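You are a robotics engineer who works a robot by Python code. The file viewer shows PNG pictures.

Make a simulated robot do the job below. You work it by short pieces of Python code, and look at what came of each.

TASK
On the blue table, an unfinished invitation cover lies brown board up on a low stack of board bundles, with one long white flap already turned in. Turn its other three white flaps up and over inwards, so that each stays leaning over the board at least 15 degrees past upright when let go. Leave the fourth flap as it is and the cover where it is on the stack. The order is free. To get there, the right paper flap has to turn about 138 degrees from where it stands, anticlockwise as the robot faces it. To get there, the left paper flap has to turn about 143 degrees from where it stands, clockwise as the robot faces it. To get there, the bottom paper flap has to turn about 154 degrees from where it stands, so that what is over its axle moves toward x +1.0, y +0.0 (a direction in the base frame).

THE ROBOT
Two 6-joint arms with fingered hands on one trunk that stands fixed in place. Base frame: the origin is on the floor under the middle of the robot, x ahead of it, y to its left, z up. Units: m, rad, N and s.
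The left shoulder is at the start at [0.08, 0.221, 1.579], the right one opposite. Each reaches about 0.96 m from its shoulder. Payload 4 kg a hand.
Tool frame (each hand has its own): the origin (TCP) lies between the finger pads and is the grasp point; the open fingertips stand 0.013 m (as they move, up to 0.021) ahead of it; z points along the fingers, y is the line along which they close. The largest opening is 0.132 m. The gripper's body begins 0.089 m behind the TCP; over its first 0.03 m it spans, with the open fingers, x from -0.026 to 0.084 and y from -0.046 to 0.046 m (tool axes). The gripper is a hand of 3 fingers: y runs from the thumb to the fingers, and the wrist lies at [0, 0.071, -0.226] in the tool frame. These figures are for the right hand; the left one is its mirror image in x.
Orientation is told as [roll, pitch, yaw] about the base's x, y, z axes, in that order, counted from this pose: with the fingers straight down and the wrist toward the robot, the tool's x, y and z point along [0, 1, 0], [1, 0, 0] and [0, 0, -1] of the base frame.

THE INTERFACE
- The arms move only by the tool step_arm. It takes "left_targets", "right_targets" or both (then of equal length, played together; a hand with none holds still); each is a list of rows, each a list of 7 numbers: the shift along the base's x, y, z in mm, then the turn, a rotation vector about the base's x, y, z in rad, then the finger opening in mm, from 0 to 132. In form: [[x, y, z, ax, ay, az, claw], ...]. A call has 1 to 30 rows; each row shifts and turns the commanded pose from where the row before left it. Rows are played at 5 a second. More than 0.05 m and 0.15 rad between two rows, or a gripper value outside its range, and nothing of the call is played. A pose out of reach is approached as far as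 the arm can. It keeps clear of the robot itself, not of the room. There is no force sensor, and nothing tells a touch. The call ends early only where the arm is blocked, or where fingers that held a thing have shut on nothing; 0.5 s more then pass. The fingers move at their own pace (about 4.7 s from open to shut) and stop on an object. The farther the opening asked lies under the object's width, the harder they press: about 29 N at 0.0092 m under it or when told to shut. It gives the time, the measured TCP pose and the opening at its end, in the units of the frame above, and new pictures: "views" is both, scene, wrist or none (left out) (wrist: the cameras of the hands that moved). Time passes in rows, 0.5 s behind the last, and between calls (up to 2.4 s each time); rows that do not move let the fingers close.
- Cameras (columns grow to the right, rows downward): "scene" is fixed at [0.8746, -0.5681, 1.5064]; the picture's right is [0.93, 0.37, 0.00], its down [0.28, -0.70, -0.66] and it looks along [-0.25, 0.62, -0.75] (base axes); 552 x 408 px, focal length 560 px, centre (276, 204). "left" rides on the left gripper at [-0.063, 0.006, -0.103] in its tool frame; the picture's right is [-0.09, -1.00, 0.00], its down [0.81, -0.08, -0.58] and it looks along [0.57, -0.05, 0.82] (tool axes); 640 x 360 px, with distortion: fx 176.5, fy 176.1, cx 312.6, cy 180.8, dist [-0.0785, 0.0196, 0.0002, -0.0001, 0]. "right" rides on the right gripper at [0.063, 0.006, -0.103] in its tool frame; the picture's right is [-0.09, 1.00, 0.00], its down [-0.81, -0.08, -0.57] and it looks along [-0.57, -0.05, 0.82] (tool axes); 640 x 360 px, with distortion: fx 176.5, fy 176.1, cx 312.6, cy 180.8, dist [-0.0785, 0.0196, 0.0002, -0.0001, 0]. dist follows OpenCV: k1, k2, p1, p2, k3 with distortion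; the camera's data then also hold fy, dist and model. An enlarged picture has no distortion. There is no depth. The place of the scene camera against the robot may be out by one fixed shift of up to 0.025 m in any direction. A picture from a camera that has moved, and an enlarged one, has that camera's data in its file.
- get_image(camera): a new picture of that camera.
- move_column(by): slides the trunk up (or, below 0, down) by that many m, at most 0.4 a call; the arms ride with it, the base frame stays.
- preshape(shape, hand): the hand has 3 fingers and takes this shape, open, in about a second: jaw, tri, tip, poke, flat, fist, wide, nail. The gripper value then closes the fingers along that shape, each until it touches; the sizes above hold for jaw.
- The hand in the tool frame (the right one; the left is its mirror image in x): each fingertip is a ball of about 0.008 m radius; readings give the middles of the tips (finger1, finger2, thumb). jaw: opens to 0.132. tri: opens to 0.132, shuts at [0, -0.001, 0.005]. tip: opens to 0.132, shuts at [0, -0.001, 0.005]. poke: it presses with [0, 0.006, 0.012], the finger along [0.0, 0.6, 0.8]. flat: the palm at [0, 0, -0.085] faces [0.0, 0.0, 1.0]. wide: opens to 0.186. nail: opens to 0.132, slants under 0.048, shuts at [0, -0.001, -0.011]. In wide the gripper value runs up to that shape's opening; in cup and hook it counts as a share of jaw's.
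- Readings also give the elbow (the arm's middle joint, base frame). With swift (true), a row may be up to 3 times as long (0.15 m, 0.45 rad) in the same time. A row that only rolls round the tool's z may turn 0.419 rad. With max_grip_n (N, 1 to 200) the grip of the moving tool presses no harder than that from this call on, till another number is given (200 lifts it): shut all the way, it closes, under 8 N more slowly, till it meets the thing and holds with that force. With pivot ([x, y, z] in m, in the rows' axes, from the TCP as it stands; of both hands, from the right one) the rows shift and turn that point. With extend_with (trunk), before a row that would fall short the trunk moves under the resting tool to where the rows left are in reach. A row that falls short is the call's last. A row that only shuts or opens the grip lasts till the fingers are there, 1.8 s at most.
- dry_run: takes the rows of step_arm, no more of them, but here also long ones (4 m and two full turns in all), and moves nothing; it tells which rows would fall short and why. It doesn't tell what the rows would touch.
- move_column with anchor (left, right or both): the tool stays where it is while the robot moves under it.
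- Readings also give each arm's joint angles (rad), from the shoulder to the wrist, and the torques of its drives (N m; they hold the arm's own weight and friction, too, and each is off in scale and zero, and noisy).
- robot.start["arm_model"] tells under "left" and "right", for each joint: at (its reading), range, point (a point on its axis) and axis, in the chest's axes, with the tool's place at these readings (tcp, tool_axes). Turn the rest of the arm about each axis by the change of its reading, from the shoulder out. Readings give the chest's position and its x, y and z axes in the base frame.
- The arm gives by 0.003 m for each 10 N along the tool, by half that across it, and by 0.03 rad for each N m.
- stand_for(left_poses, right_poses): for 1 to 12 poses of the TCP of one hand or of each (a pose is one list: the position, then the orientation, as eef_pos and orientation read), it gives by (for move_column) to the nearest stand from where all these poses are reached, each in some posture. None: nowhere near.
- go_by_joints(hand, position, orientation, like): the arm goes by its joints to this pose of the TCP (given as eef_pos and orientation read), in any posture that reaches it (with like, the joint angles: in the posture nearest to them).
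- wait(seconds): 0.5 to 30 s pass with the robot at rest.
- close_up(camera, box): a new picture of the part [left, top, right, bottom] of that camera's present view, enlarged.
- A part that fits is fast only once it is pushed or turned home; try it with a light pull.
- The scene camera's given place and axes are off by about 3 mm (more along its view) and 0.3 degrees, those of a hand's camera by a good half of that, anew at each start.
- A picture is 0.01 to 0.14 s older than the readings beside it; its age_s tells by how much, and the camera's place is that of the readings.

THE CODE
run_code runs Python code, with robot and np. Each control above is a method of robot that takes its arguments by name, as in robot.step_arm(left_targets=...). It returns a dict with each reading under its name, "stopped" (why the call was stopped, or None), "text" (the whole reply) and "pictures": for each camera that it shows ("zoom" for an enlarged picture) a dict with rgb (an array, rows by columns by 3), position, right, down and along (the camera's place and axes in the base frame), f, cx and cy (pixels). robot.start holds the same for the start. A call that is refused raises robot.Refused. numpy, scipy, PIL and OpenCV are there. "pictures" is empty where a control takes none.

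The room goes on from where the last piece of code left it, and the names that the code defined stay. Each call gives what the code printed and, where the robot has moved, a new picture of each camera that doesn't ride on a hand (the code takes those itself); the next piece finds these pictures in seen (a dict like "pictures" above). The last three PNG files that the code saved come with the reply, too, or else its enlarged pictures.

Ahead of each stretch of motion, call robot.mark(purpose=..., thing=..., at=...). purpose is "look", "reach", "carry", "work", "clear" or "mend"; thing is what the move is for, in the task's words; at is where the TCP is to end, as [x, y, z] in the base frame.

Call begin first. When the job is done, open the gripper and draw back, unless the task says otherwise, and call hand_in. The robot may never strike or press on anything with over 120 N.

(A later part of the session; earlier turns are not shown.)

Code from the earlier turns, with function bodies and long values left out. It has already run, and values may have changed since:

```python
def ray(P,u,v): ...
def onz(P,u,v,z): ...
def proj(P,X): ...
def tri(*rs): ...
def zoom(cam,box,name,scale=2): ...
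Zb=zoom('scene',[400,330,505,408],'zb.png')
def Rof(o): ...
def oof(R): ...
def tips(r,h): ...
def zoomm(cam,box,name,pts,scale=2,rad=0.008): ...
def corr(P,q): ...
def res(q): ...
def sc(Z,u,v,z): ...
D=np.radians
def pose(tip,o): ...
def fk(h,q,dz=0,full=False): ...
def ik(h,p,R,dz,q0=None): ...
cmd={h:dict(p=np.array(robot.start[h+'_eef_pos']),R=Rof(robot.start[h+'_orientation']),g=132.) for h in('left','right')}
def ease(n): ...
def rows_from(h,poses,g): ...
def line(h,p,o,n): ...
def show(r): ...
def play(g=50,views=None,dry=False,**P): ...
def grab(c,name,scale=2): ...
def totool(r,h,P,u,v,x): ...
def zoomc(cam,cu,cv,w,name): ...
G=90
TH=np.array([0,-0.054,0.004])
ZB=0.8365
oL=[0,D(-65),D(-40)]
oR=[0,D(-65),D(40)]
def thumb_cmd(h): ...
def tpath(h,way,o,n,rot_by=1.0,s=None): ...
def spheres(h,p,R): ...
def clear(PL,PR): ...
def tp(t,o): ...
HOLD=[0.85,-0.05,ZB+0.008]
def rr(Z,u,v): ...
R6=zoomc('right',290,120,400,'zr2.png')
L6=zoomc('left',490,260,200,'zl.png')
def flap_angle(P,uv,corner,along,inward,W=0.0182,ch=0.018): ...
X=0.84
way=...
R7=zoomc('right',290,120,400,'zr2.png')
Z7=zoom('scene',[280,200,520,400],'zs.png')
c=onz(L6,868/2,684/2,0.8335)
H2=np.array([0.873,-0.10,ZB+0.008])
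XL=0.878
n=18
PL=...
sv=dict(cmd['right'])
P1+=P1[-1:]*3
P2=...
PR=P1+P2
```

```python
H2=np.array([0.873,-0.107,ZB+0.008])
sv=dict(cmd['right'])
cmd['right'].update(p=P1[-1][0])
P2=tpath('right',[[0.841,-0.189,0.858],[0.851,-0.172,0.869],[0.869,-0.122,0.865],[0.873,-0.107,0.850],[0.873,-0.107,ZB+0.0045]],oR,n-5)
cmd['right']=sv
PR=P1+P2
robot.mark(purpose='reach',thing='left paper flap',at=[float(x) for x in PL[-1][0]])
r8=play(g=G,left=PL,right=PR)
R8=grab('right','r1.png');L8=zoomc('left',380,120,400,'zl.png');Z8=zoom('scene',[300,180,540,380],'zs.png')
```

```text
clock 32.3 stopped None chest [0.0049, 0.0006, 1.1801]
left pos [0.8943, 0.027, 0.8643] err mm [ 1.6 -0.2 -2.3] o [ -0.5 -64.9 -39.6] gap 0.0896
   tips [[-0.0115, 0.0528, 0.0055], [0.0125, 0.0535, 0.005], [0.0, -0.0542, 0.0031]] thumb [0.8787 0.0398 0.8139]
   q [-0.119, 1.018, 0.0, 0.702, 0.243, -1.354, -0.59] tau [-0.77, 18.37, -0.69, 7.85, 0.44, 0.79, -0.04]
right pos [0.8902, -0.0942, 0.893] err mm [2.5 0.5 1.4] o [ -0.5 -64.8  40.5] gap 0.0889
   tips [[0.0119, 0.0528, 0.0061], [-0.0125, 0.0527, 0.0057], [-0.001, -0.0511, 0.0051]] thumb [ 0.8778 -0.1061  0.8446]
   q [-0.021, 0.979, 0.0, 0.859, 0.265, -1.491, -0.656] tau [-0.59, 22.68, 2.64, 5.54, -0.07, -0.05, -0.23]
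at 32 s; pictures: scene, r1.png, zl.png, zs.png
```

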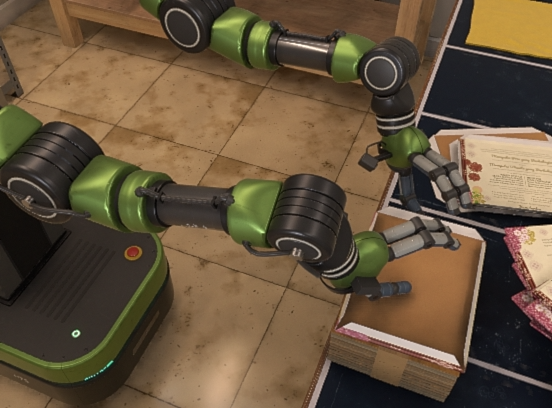

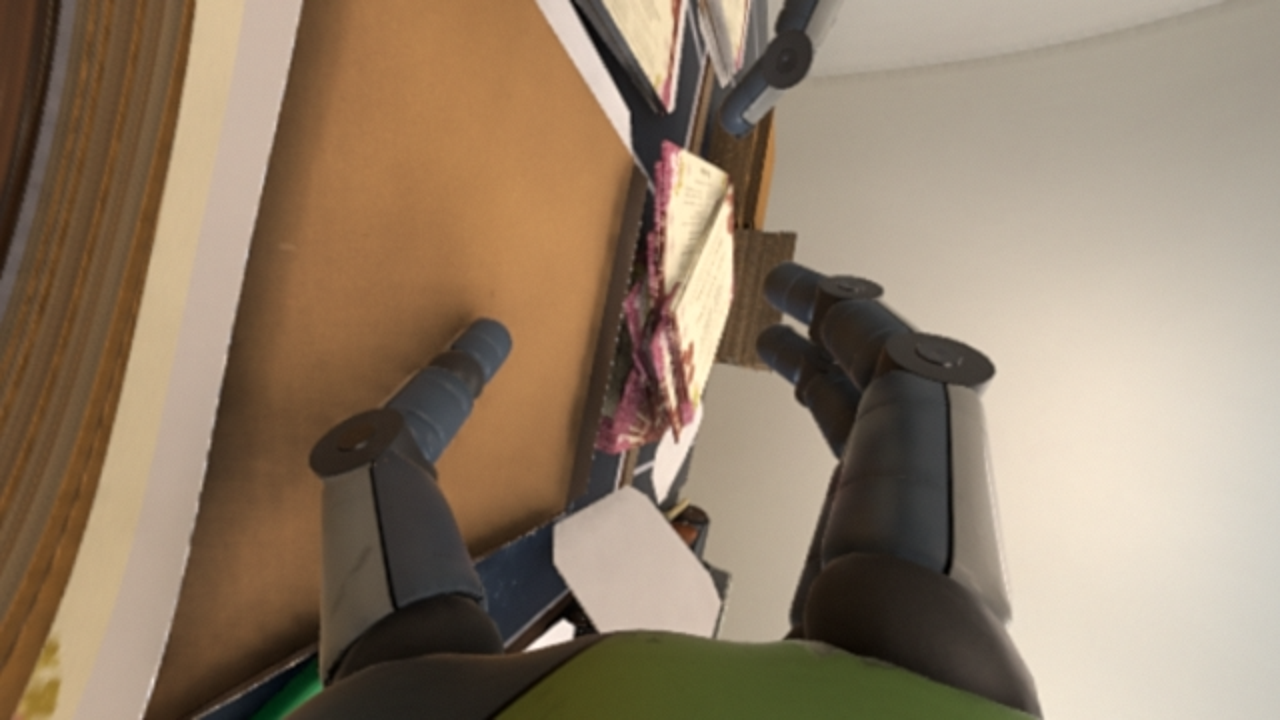

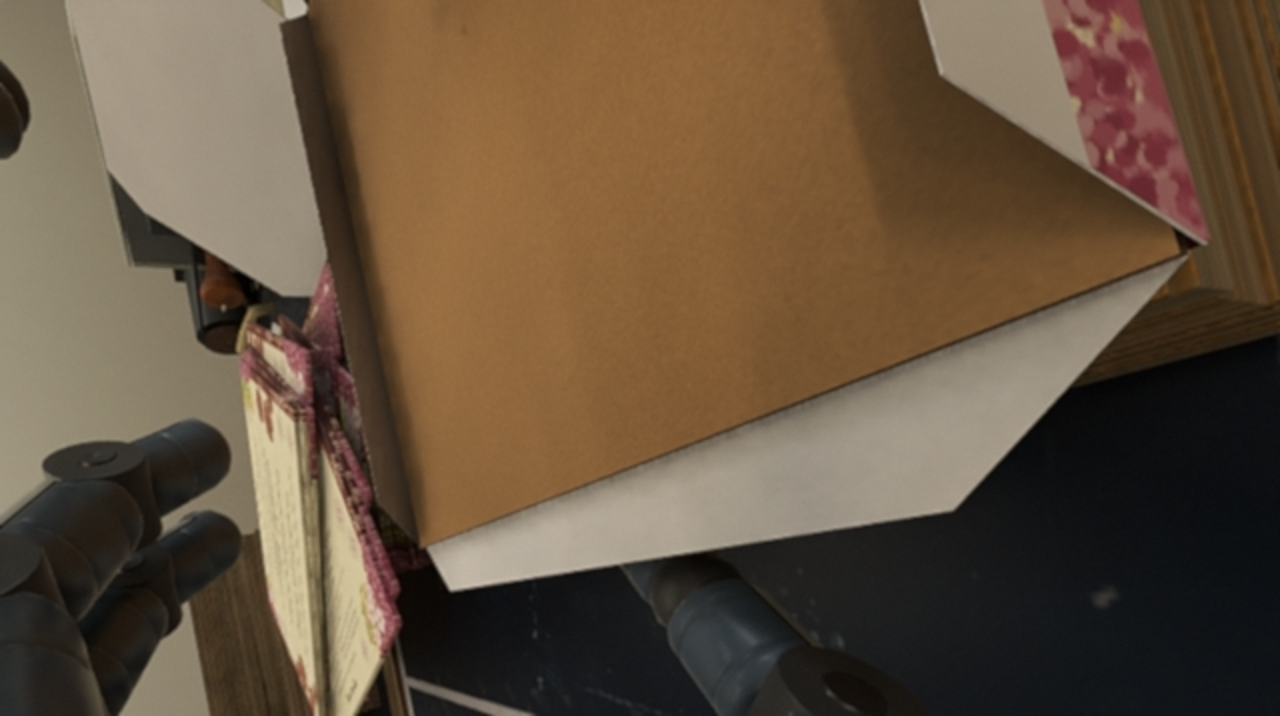

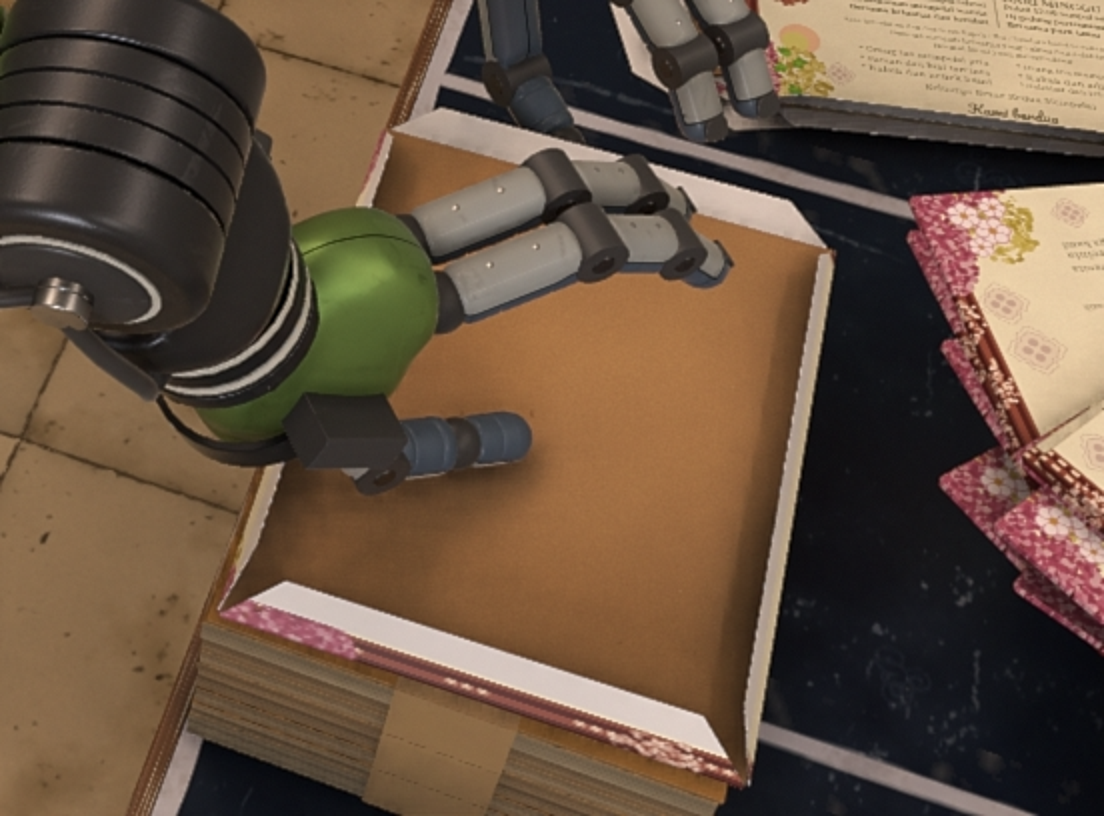

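```python
for z in (0.835,0.8365):print('NL',onz(L8,1180/2,252/2,z),'FL',onz(L8,422/2,546/2,z))
print(sc(Z8,393,132,ZB),sc(Z8,834,251,ZB))
c=onz(L8,1207/2,242/2,0.8345);print(c,flap_angle(L8,(941,75),c,[0.02,-1,0],[1,0.02,0]))
yh=0.0243
way=[[XL,yh+0.0148,0.833],[XL,yh+0.0125,0.845],[XL,yh+0.0066,0.8505],[XL,yh-0.001,0.852],[XL,yh-0.0074,0.851],[XL,yh-0.0106,0.849],[XL,yh-0.0112,0.8445]]
PL=tpath('left',way,oL,15);PL+=PL[-1:]*2
PR=tpath('right',[[0.873,-0.107,ZB+0.003]],oR,17,s=np.minimum(1,np.arange(1,18)/2))
print(clear(PL,PR))
robot.mark(purpose='work',thing='left paper flap',at=[float(x) for x in PL[-1][0]])
r9=play(g=G,left=PL,right=PR)
R9=grab('right','r1.png');L9=zoomc('left',400,140,400,'zl.png');Z9=zoom('scene',[300,180,540,380],'zs.png')
```

```text
NL [0.7979 0.0231 0.835 ] FL [0.971  0.0272 0.835 ]
NL [0.7976 0.0233 0.8365] FL [0.9675 0.0273 0.8365]
[0.8024 0.0223 0.8365] [0.9707 0.0265 0.8365]
[0.7967 0.023  0.8345] (np.float64(0.00018339185352453215), np.float64(112.0))
0.021614734120518838
clock 36.2 stopped None chest [0.0035, -0.0014, 1.1801]
left pos [0.8939, -0.0, 0.8944] err mm [ 1.2 -0.8 -0.7] o [ -0.7 -64.8 -39.5] gap 0.089
   tips [[-0.0115, 0.0528, 0.0055], [0.0125, 0.0535, 0.005], [-0.0003, -0.0528, 0.0044]] thumb [0.8794 0.0115 0.8448]
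   q [-0.155, 1.044, 0.0, 0.731, 0.225, -1.401, -0.539] tau [-0.52, 17.13, -0.98, 6.56, 0.28, 0.42, 0.08]
right pos [0.8889, -0.0944, 0.8948] err mm [1.2 0.3 4.7] o [ -0.7 -65.1  40.9] gap 0.0897
   tips [[0.0119, 0.0528, 0.0061], [-0.0125, 0.0527, 0.0057], [-0.0006, -0.0533, 0.0039]] thumb [ 0.875  -0.1072  0.8448]
   q [-0.021, 0.979, 0.0, 0.859, 0.267, -1.485, -0.658] tau [-0.39, 18.87, 1.89, 4.09, -0.5, -0.95, -0.28]
at 36 s; pictures: scene, r1.png, zl.png, zs.png
```

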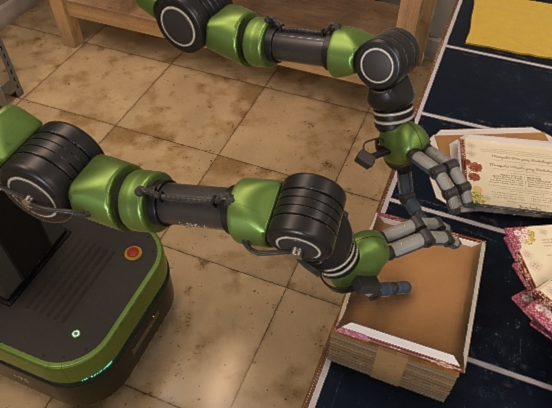

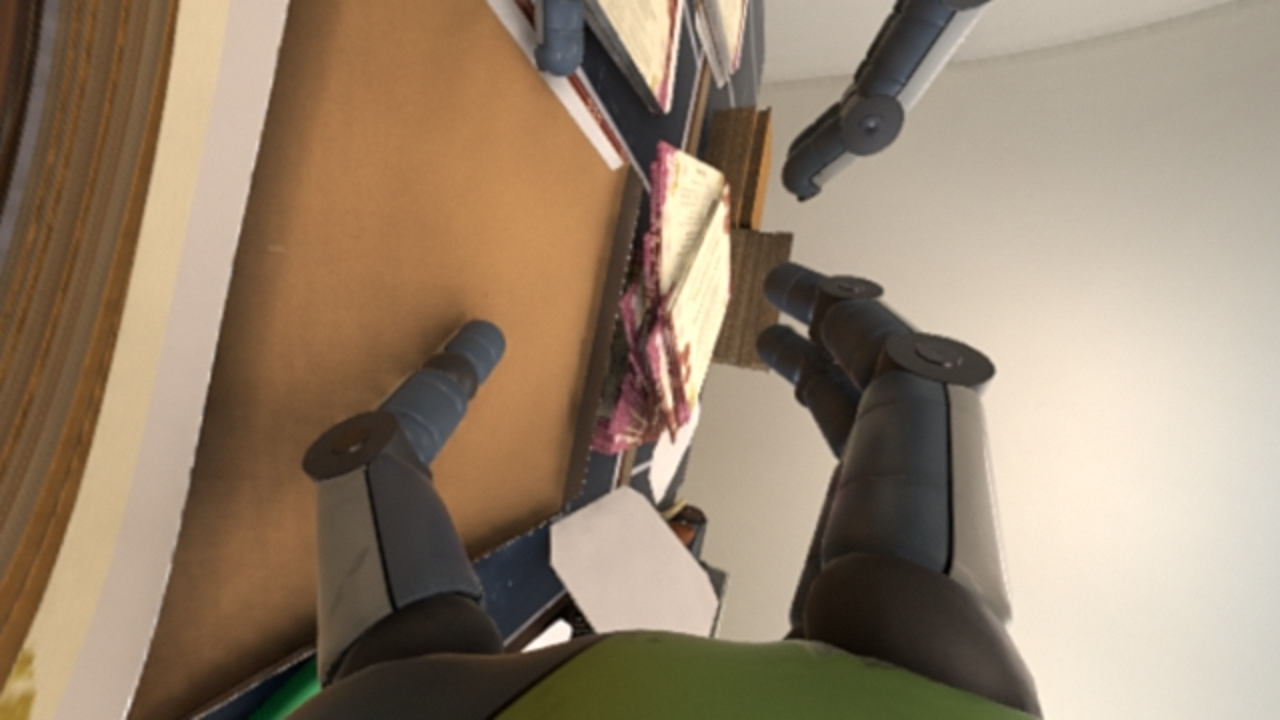

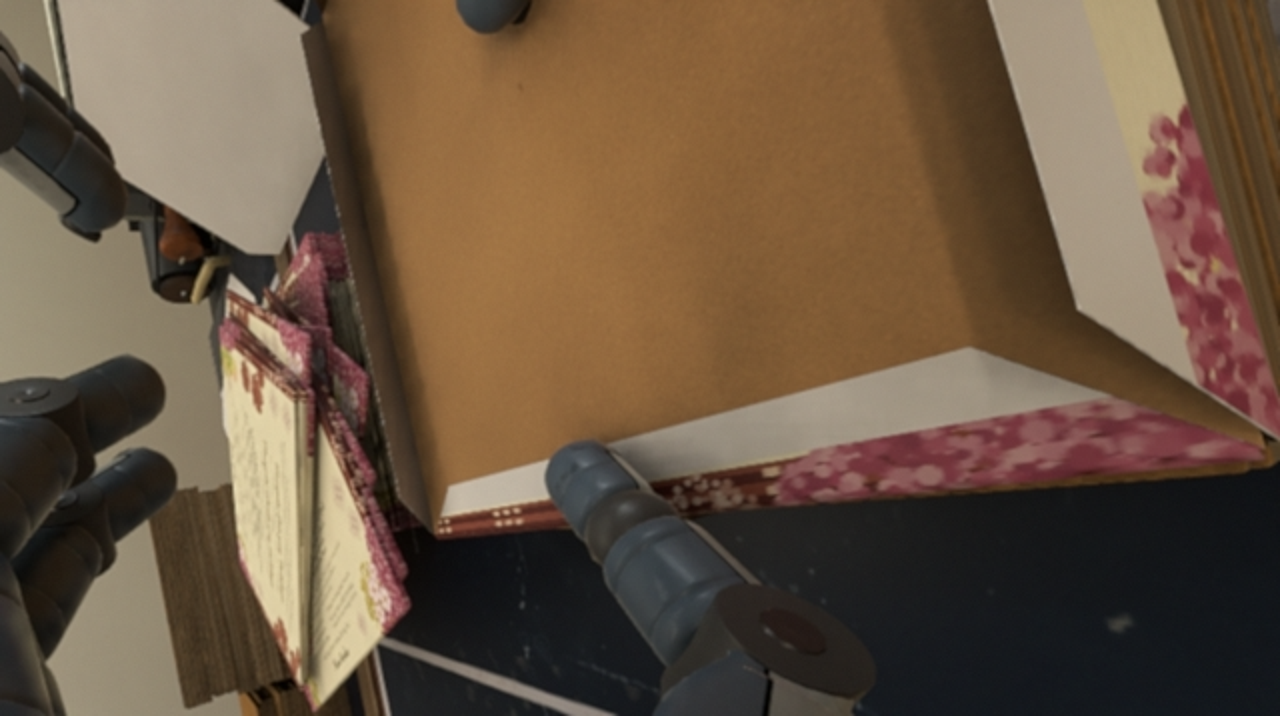

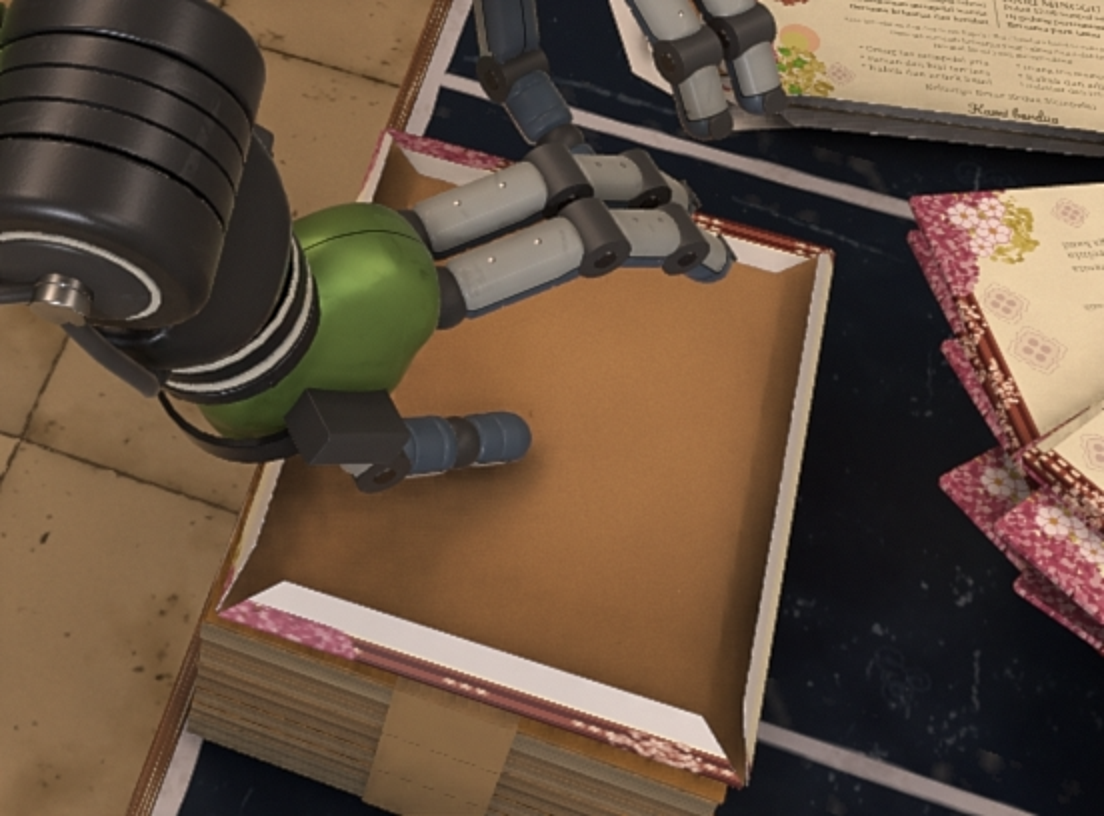

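```python
Z9a=zoom('scene',[322,292,392,344],'za.png');Z9b=zoom('scene',[420,335,490,387],'zb.png');L9a=zoomc('left',535,205,130,'zl.png')
```

```text
at 36 s; pictures: za.png, zb.png, zl.png
```

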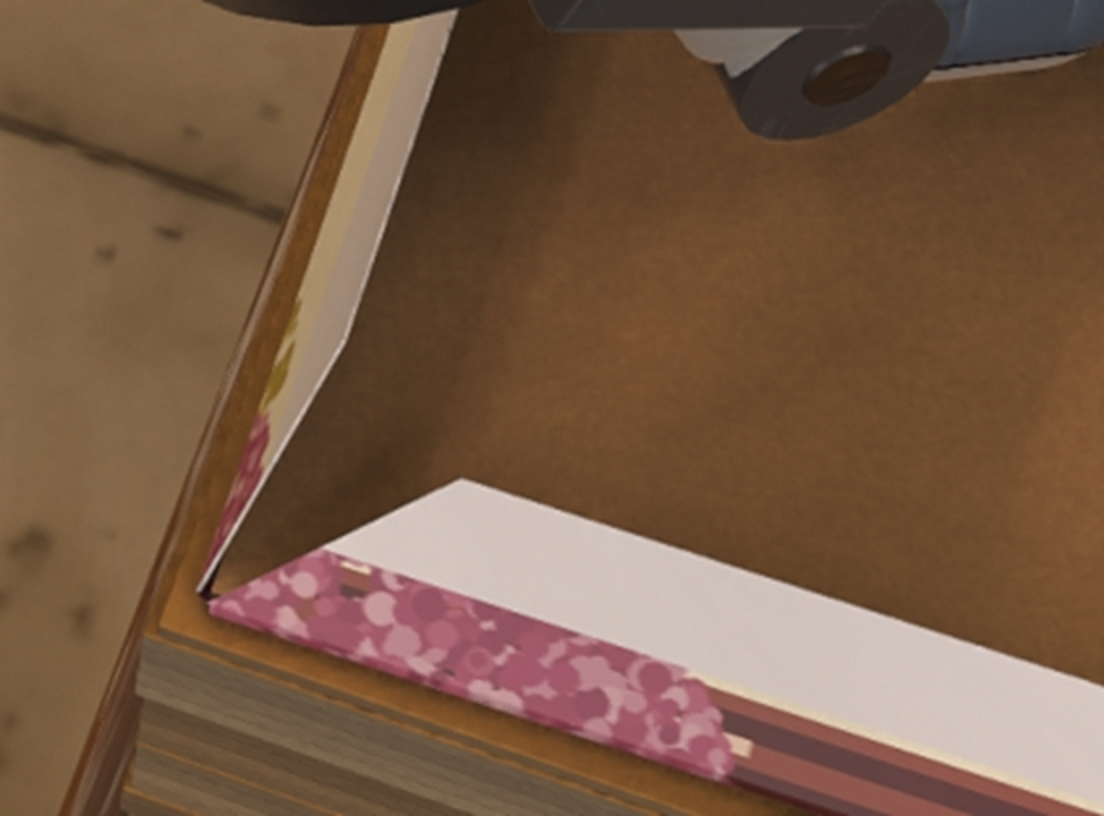

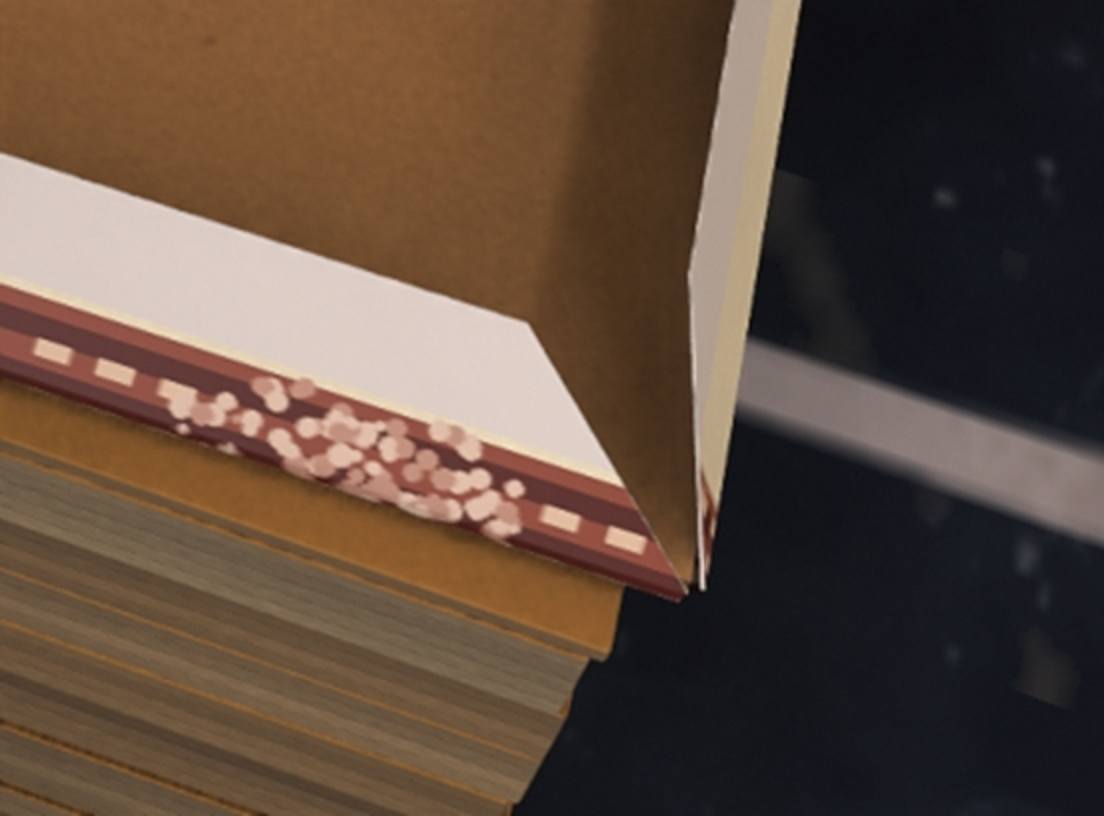

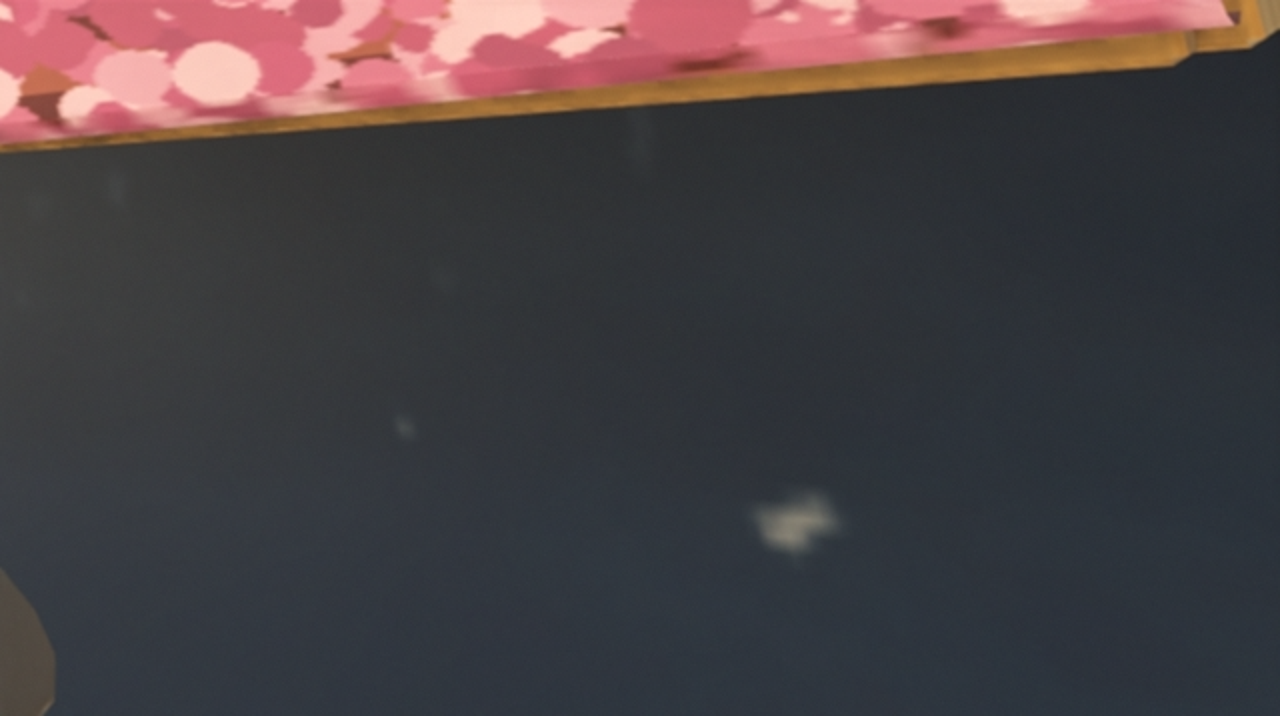

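```python
ex=np.array([1,0.023,0]);ey=np.array([-0.023,1,0])
c=sc(Z9a,199,591,0.835);print('bottom',c,flap_angle(Z9a,(345,342),c,ey,ex))
c=sc(Z9b,703,589,0.835);print('far',c,flap_angle(Z9b,(689,273),c,ey,-ex))
c=sc(Zb,637,461,0.835);print('far at start',c,flap_angle(Zb,(629,250),c,[0,1,0],[-1,0,0]))
c=sc(Z9a,208,604,0.8355);print('right n',c,flap_angle(Z9a,(462,478),c,ex,ey))
c=sc(Z9b,688,594,0.8355);print('right f',c,flap_angle(Z9b,(528,323),c,-ex,ey))
R9a=zoomc('right',280,255,60,'zr.png');R9b=zoomc('right',60,325,120,'zr2.png');L9a=zoomc('left',535,150,130,'zl.png')
```

```text
bottom [ 0.8025 -0.2016  0.835 ] (np.float64(0.00028884915448096045), np.float64(111.0))
far [ 0.9756 -0.1981  0.835 ] (np.float64(3.734342258953244e-05), np.float64(115.0))
far at start [ 0.9712 -0.2021  0.835 ] (np.float64(8.011509448520281e-05), np.float64(116.0))
right n [ 0.8036 -0.2028  0.8355] (np.float64(4.802710455397597e-05), np.float64(127.0))
right f [ 0.9744 -0.1993  0.8355] (np.float64(6.347983924861416e-05), np.float64(127.0))
at 36 s; pictures: zr.png, zr2.png, zl.png
```

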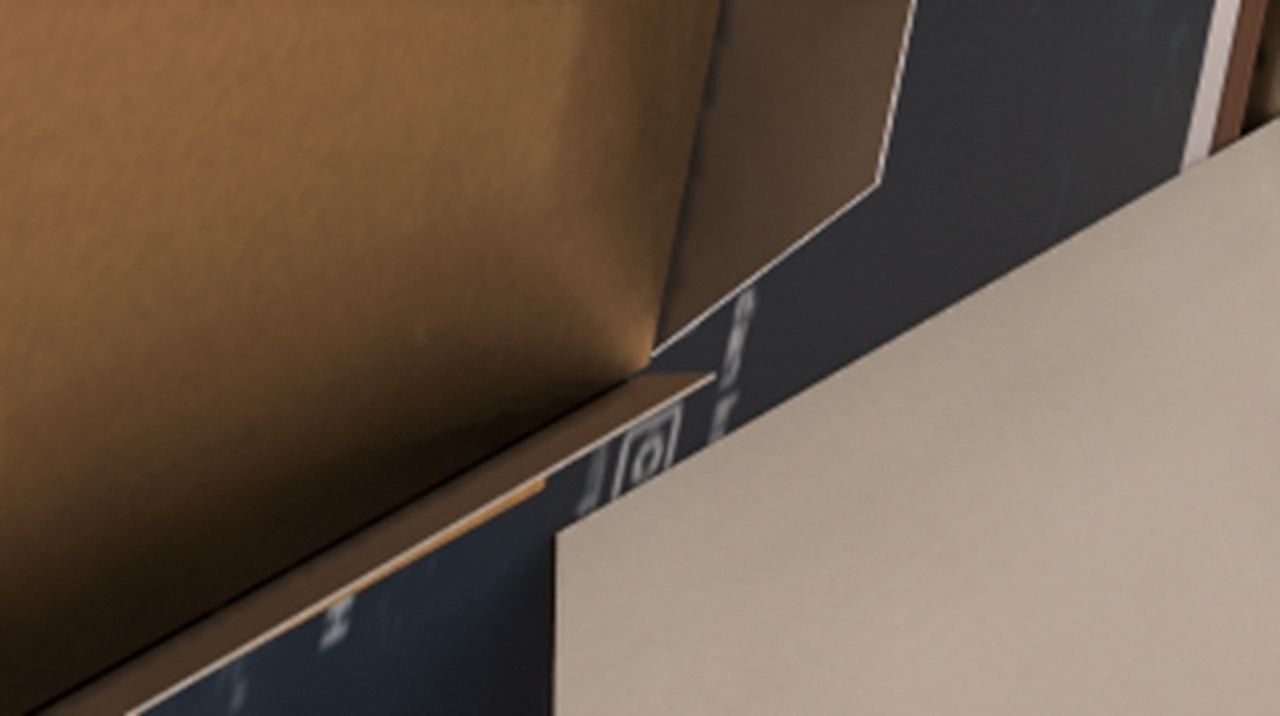

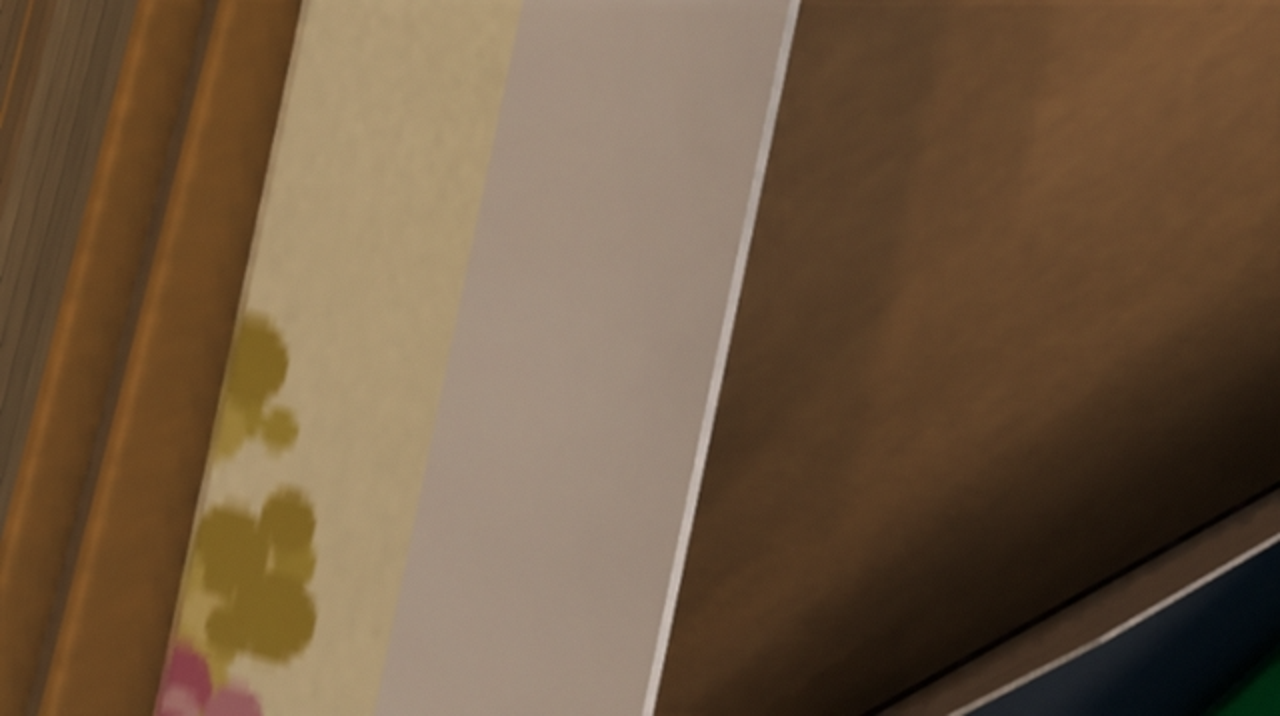

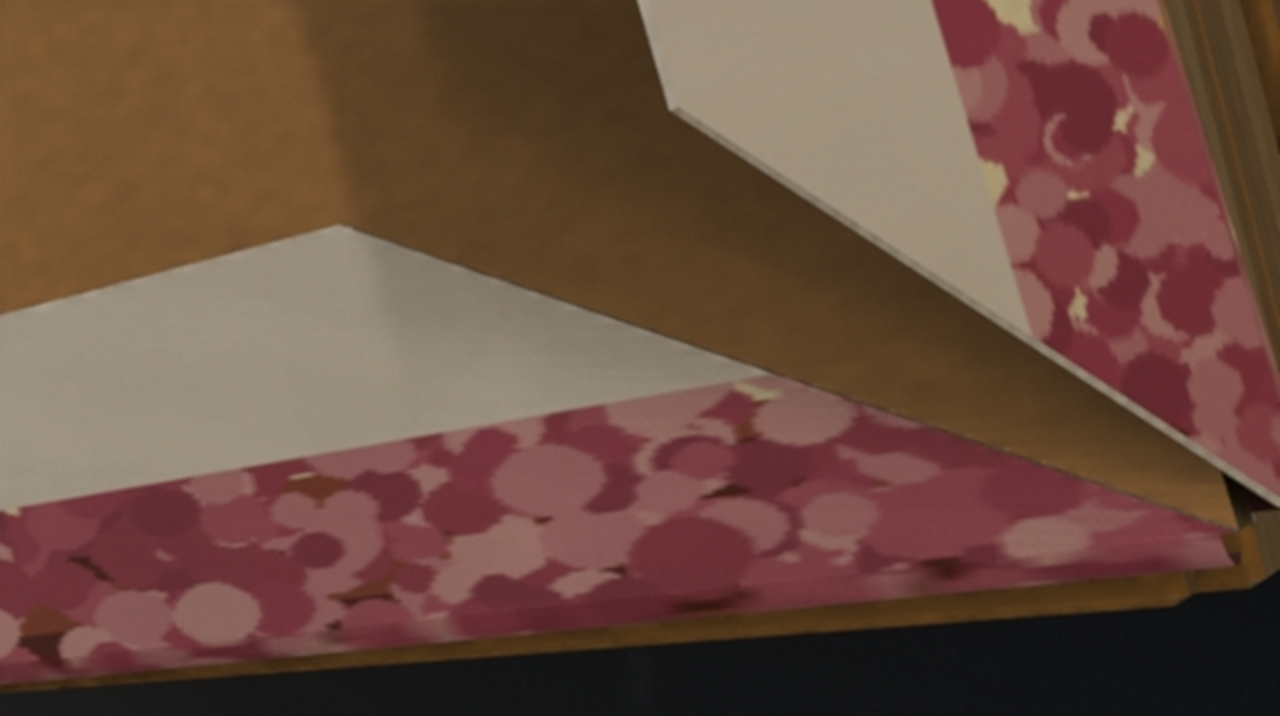

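```python
n=16
oL2=[0,D(-71),D(-40)];oR2=[0,D(-72),D(40)]
PL=tpath('left',[[0.877,0.016,0.862],[0.862,0.035,0.886],[0.80,0.08,0.90],[0.735,0.115,0.90]],oL2,n)
PR=tpath('right',[[0.873,-0.107,0.862],[0.858,-0.118,0.888],[0.80,-0.165,0.90],[0.725,-0.215,0.90]],oR2,n,s=np.r_[0,0,ease(n-2)])
print(ik('left',*PL[-1],-0.4),ik('right',*PR[-1],-0.4),clear(PL,PR))
rl=rows_from('left',PL,G);rq=rows_from('right',PR,G)
for i in range(7,n):rl[i][6]=132.;rq[i][6]=132.
t=robot.dry_run(left_targets=rl,right_targets=rq)['text'];print(t)
if t.startswith('every row'):
    robot.mark(purpose='clear',thing='invitation cover',at=[float(x) for x in PL[-1][0]])
    r10=robot.step_arm(left_targets=rl,right_targets=rq)
    cmd['left'].update(p=PL[-1][0],R=PL[-1][1]);cmd['right'].update(p=PR[-1][0],R=PR[-1][1]);show(r10)
    Z10a=zoom('scene',[322,292,392,344],'za.png');Z10b=zoom('scene',[355,190,495,293],'zb.png');L10=zoomc('left',340,110,170,'zl.png')
```

```text
(array([ 0.0148,  0.5923,  0.    ,  1.7193,  0.3597, -1.8658, -0.5287]), np.float64(1.1184440731483048e-13)) (array([ 0.2134,  0.5857,  0.    ,  1.72  ,  0.4595, -1.9049, -0.6698]), np.float64(6.806413901230546e-09)) 0.02215032481065866
every row is in reach
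left fingertips at the last pose, as now bent (base frame): [[0.756, 0.083, 0.999], [0.772, 0.101, 0.999], [0.737, 0.115, 0.899]]
right fingertips at the last pose, as now bent (base frame): [[0.745, -0.184, 1.002], [0.76, -0.202, 1.002], [0.726, -0.215, 0.901]]
clock 40.0 stopped None chest [0.0037, -0.0016, 1.18]
left pos [0.7462, 0.1056, 0.951] err mm [ 0.6 -0.5 -1.4] o [ -0.3 -70.8 -39.7] gap 0.1314
   tips [[-0.012, 0.0743, 0.0053], [0.0123, 0.0745, 0.0057], [-0.0002, -0.0752, 0.0048]] thumb [0.7305 0.1184 0.8784]
   q [0.014, 0.59, 0.0, 1.724, 0.36, -1.869, -0.527] tau [-0.95, 13.08, -0.87, 6.93, 0.54, 0.78, 0.04]
right pos [0.7353, -0.2077, 0.9543] err mm [ 0.4 -1.   1.7] o [  0.3 -71.8  39.5] gap 0.1309
   tips [[0.0122, 0.0743, 0.0054], [-0.0126, 0.0738, 0.0053], [-0.0004, -0.0751, 0.0029]] thumb [ 0.7196 -0.2212  0.8821]
   q [0.213, 0.586, 0.0, 1.728, 0.459, -1.913, -0.665] tau [-0.33, 18.88, 2.11, 5.85, 0.26, 0.24, -0.15]
at 40 s; pictures: scene, za.png, zb.png, zl.png
```

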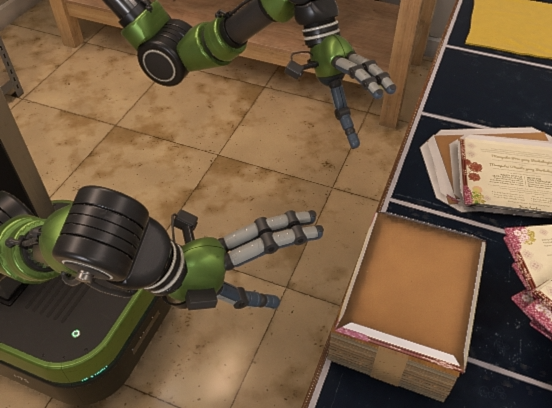

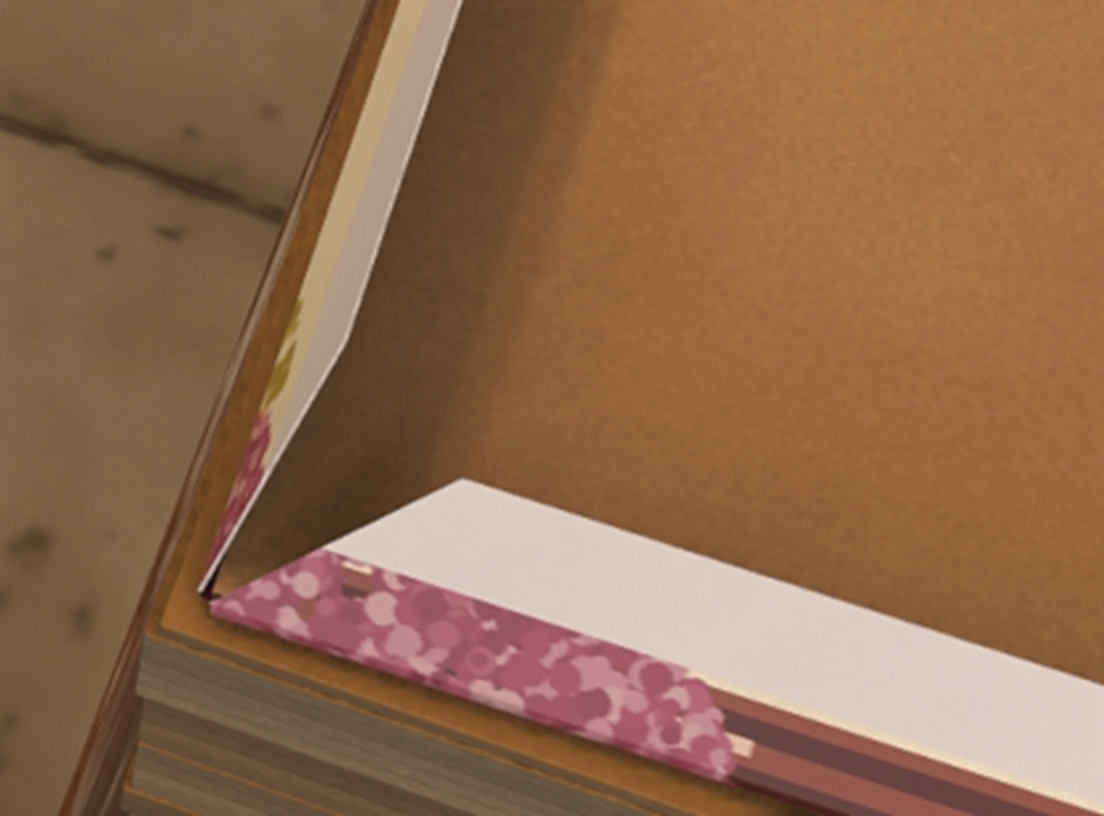

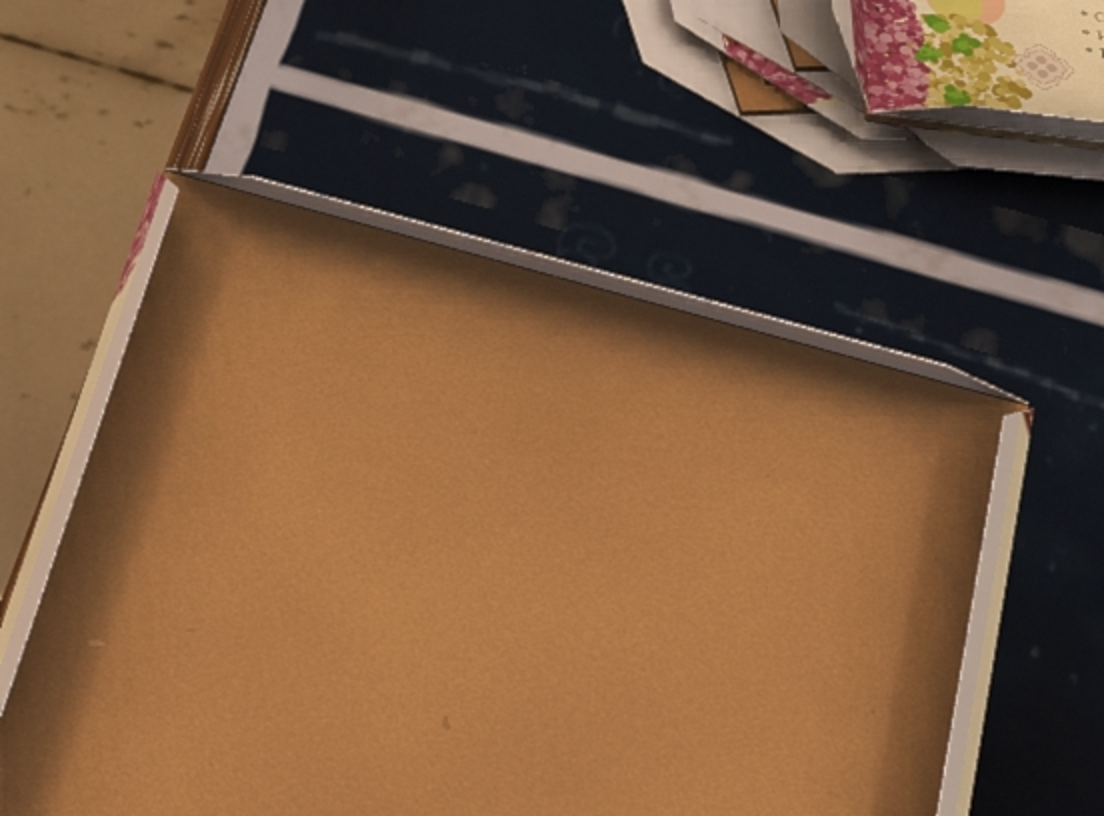

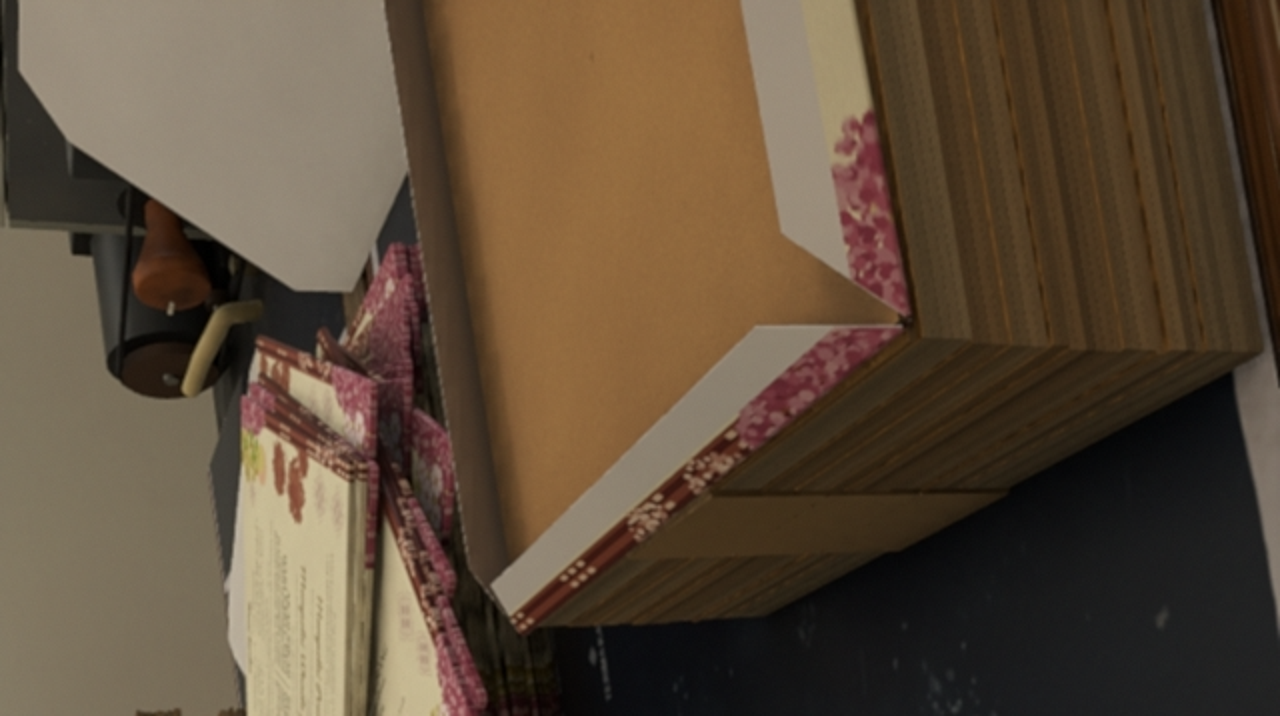

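```python
c=sc(Z10b,167,169,0.8355);print('left n',c,flap_angle(Z10b,(252,175),c,ex,-ey))
c=sc(Z10b,1029,403,0.8355);print('left f',c,flap_angle(Z10b,(947,365),c,-ex,-ey))
c=sc(Z10b,163,174,0.835);print('bottom l',c,flap_angle(Z10b,(178,187),c,-ey,ex))
a=tri(rr(Z10b,252,175),rr(L10,755,326))[0];b=tri(rr(Z10b,167,169),rr(L10,904,326))[0];print('left tri',np.degrees(np.arctan2(-(a-b)@ey,(a-b)[2])))
a=tri(rr(Z10b,178,187),rr(L10,781,232))[0];b=tri(rr(Z10b,163,174),rr(L10,908,317))[0];print('bottom tri',np.degrees(np.arctan2((a-b)@ex,(a-b)[2])))
robot.wait(seconds=4)
Z11a=zoom('scene',[322,292,392,344],'za.png');Z11b=zoom('scene',[355,190,495,293],'zb.png');R11=grab('right','r1.png')
```

```text
left n [0.7994 0.0246 0.8355] (np.float64(0.0006183354144000294), np.float64(122.0))
left f [0.9702 0.0285 0.8355] (np.float64(0.0003674050258163062), np.float64(123.0))
bottom l [0.799  0.0235 0.835 ] (np.float64(8.55729250221646e-05), np.float64(106.0))
left tri 31.18273268588917
bottom tri 16.46129240571921
at 44 s; pictures: scene, za.png, zb.png, r1.png
```

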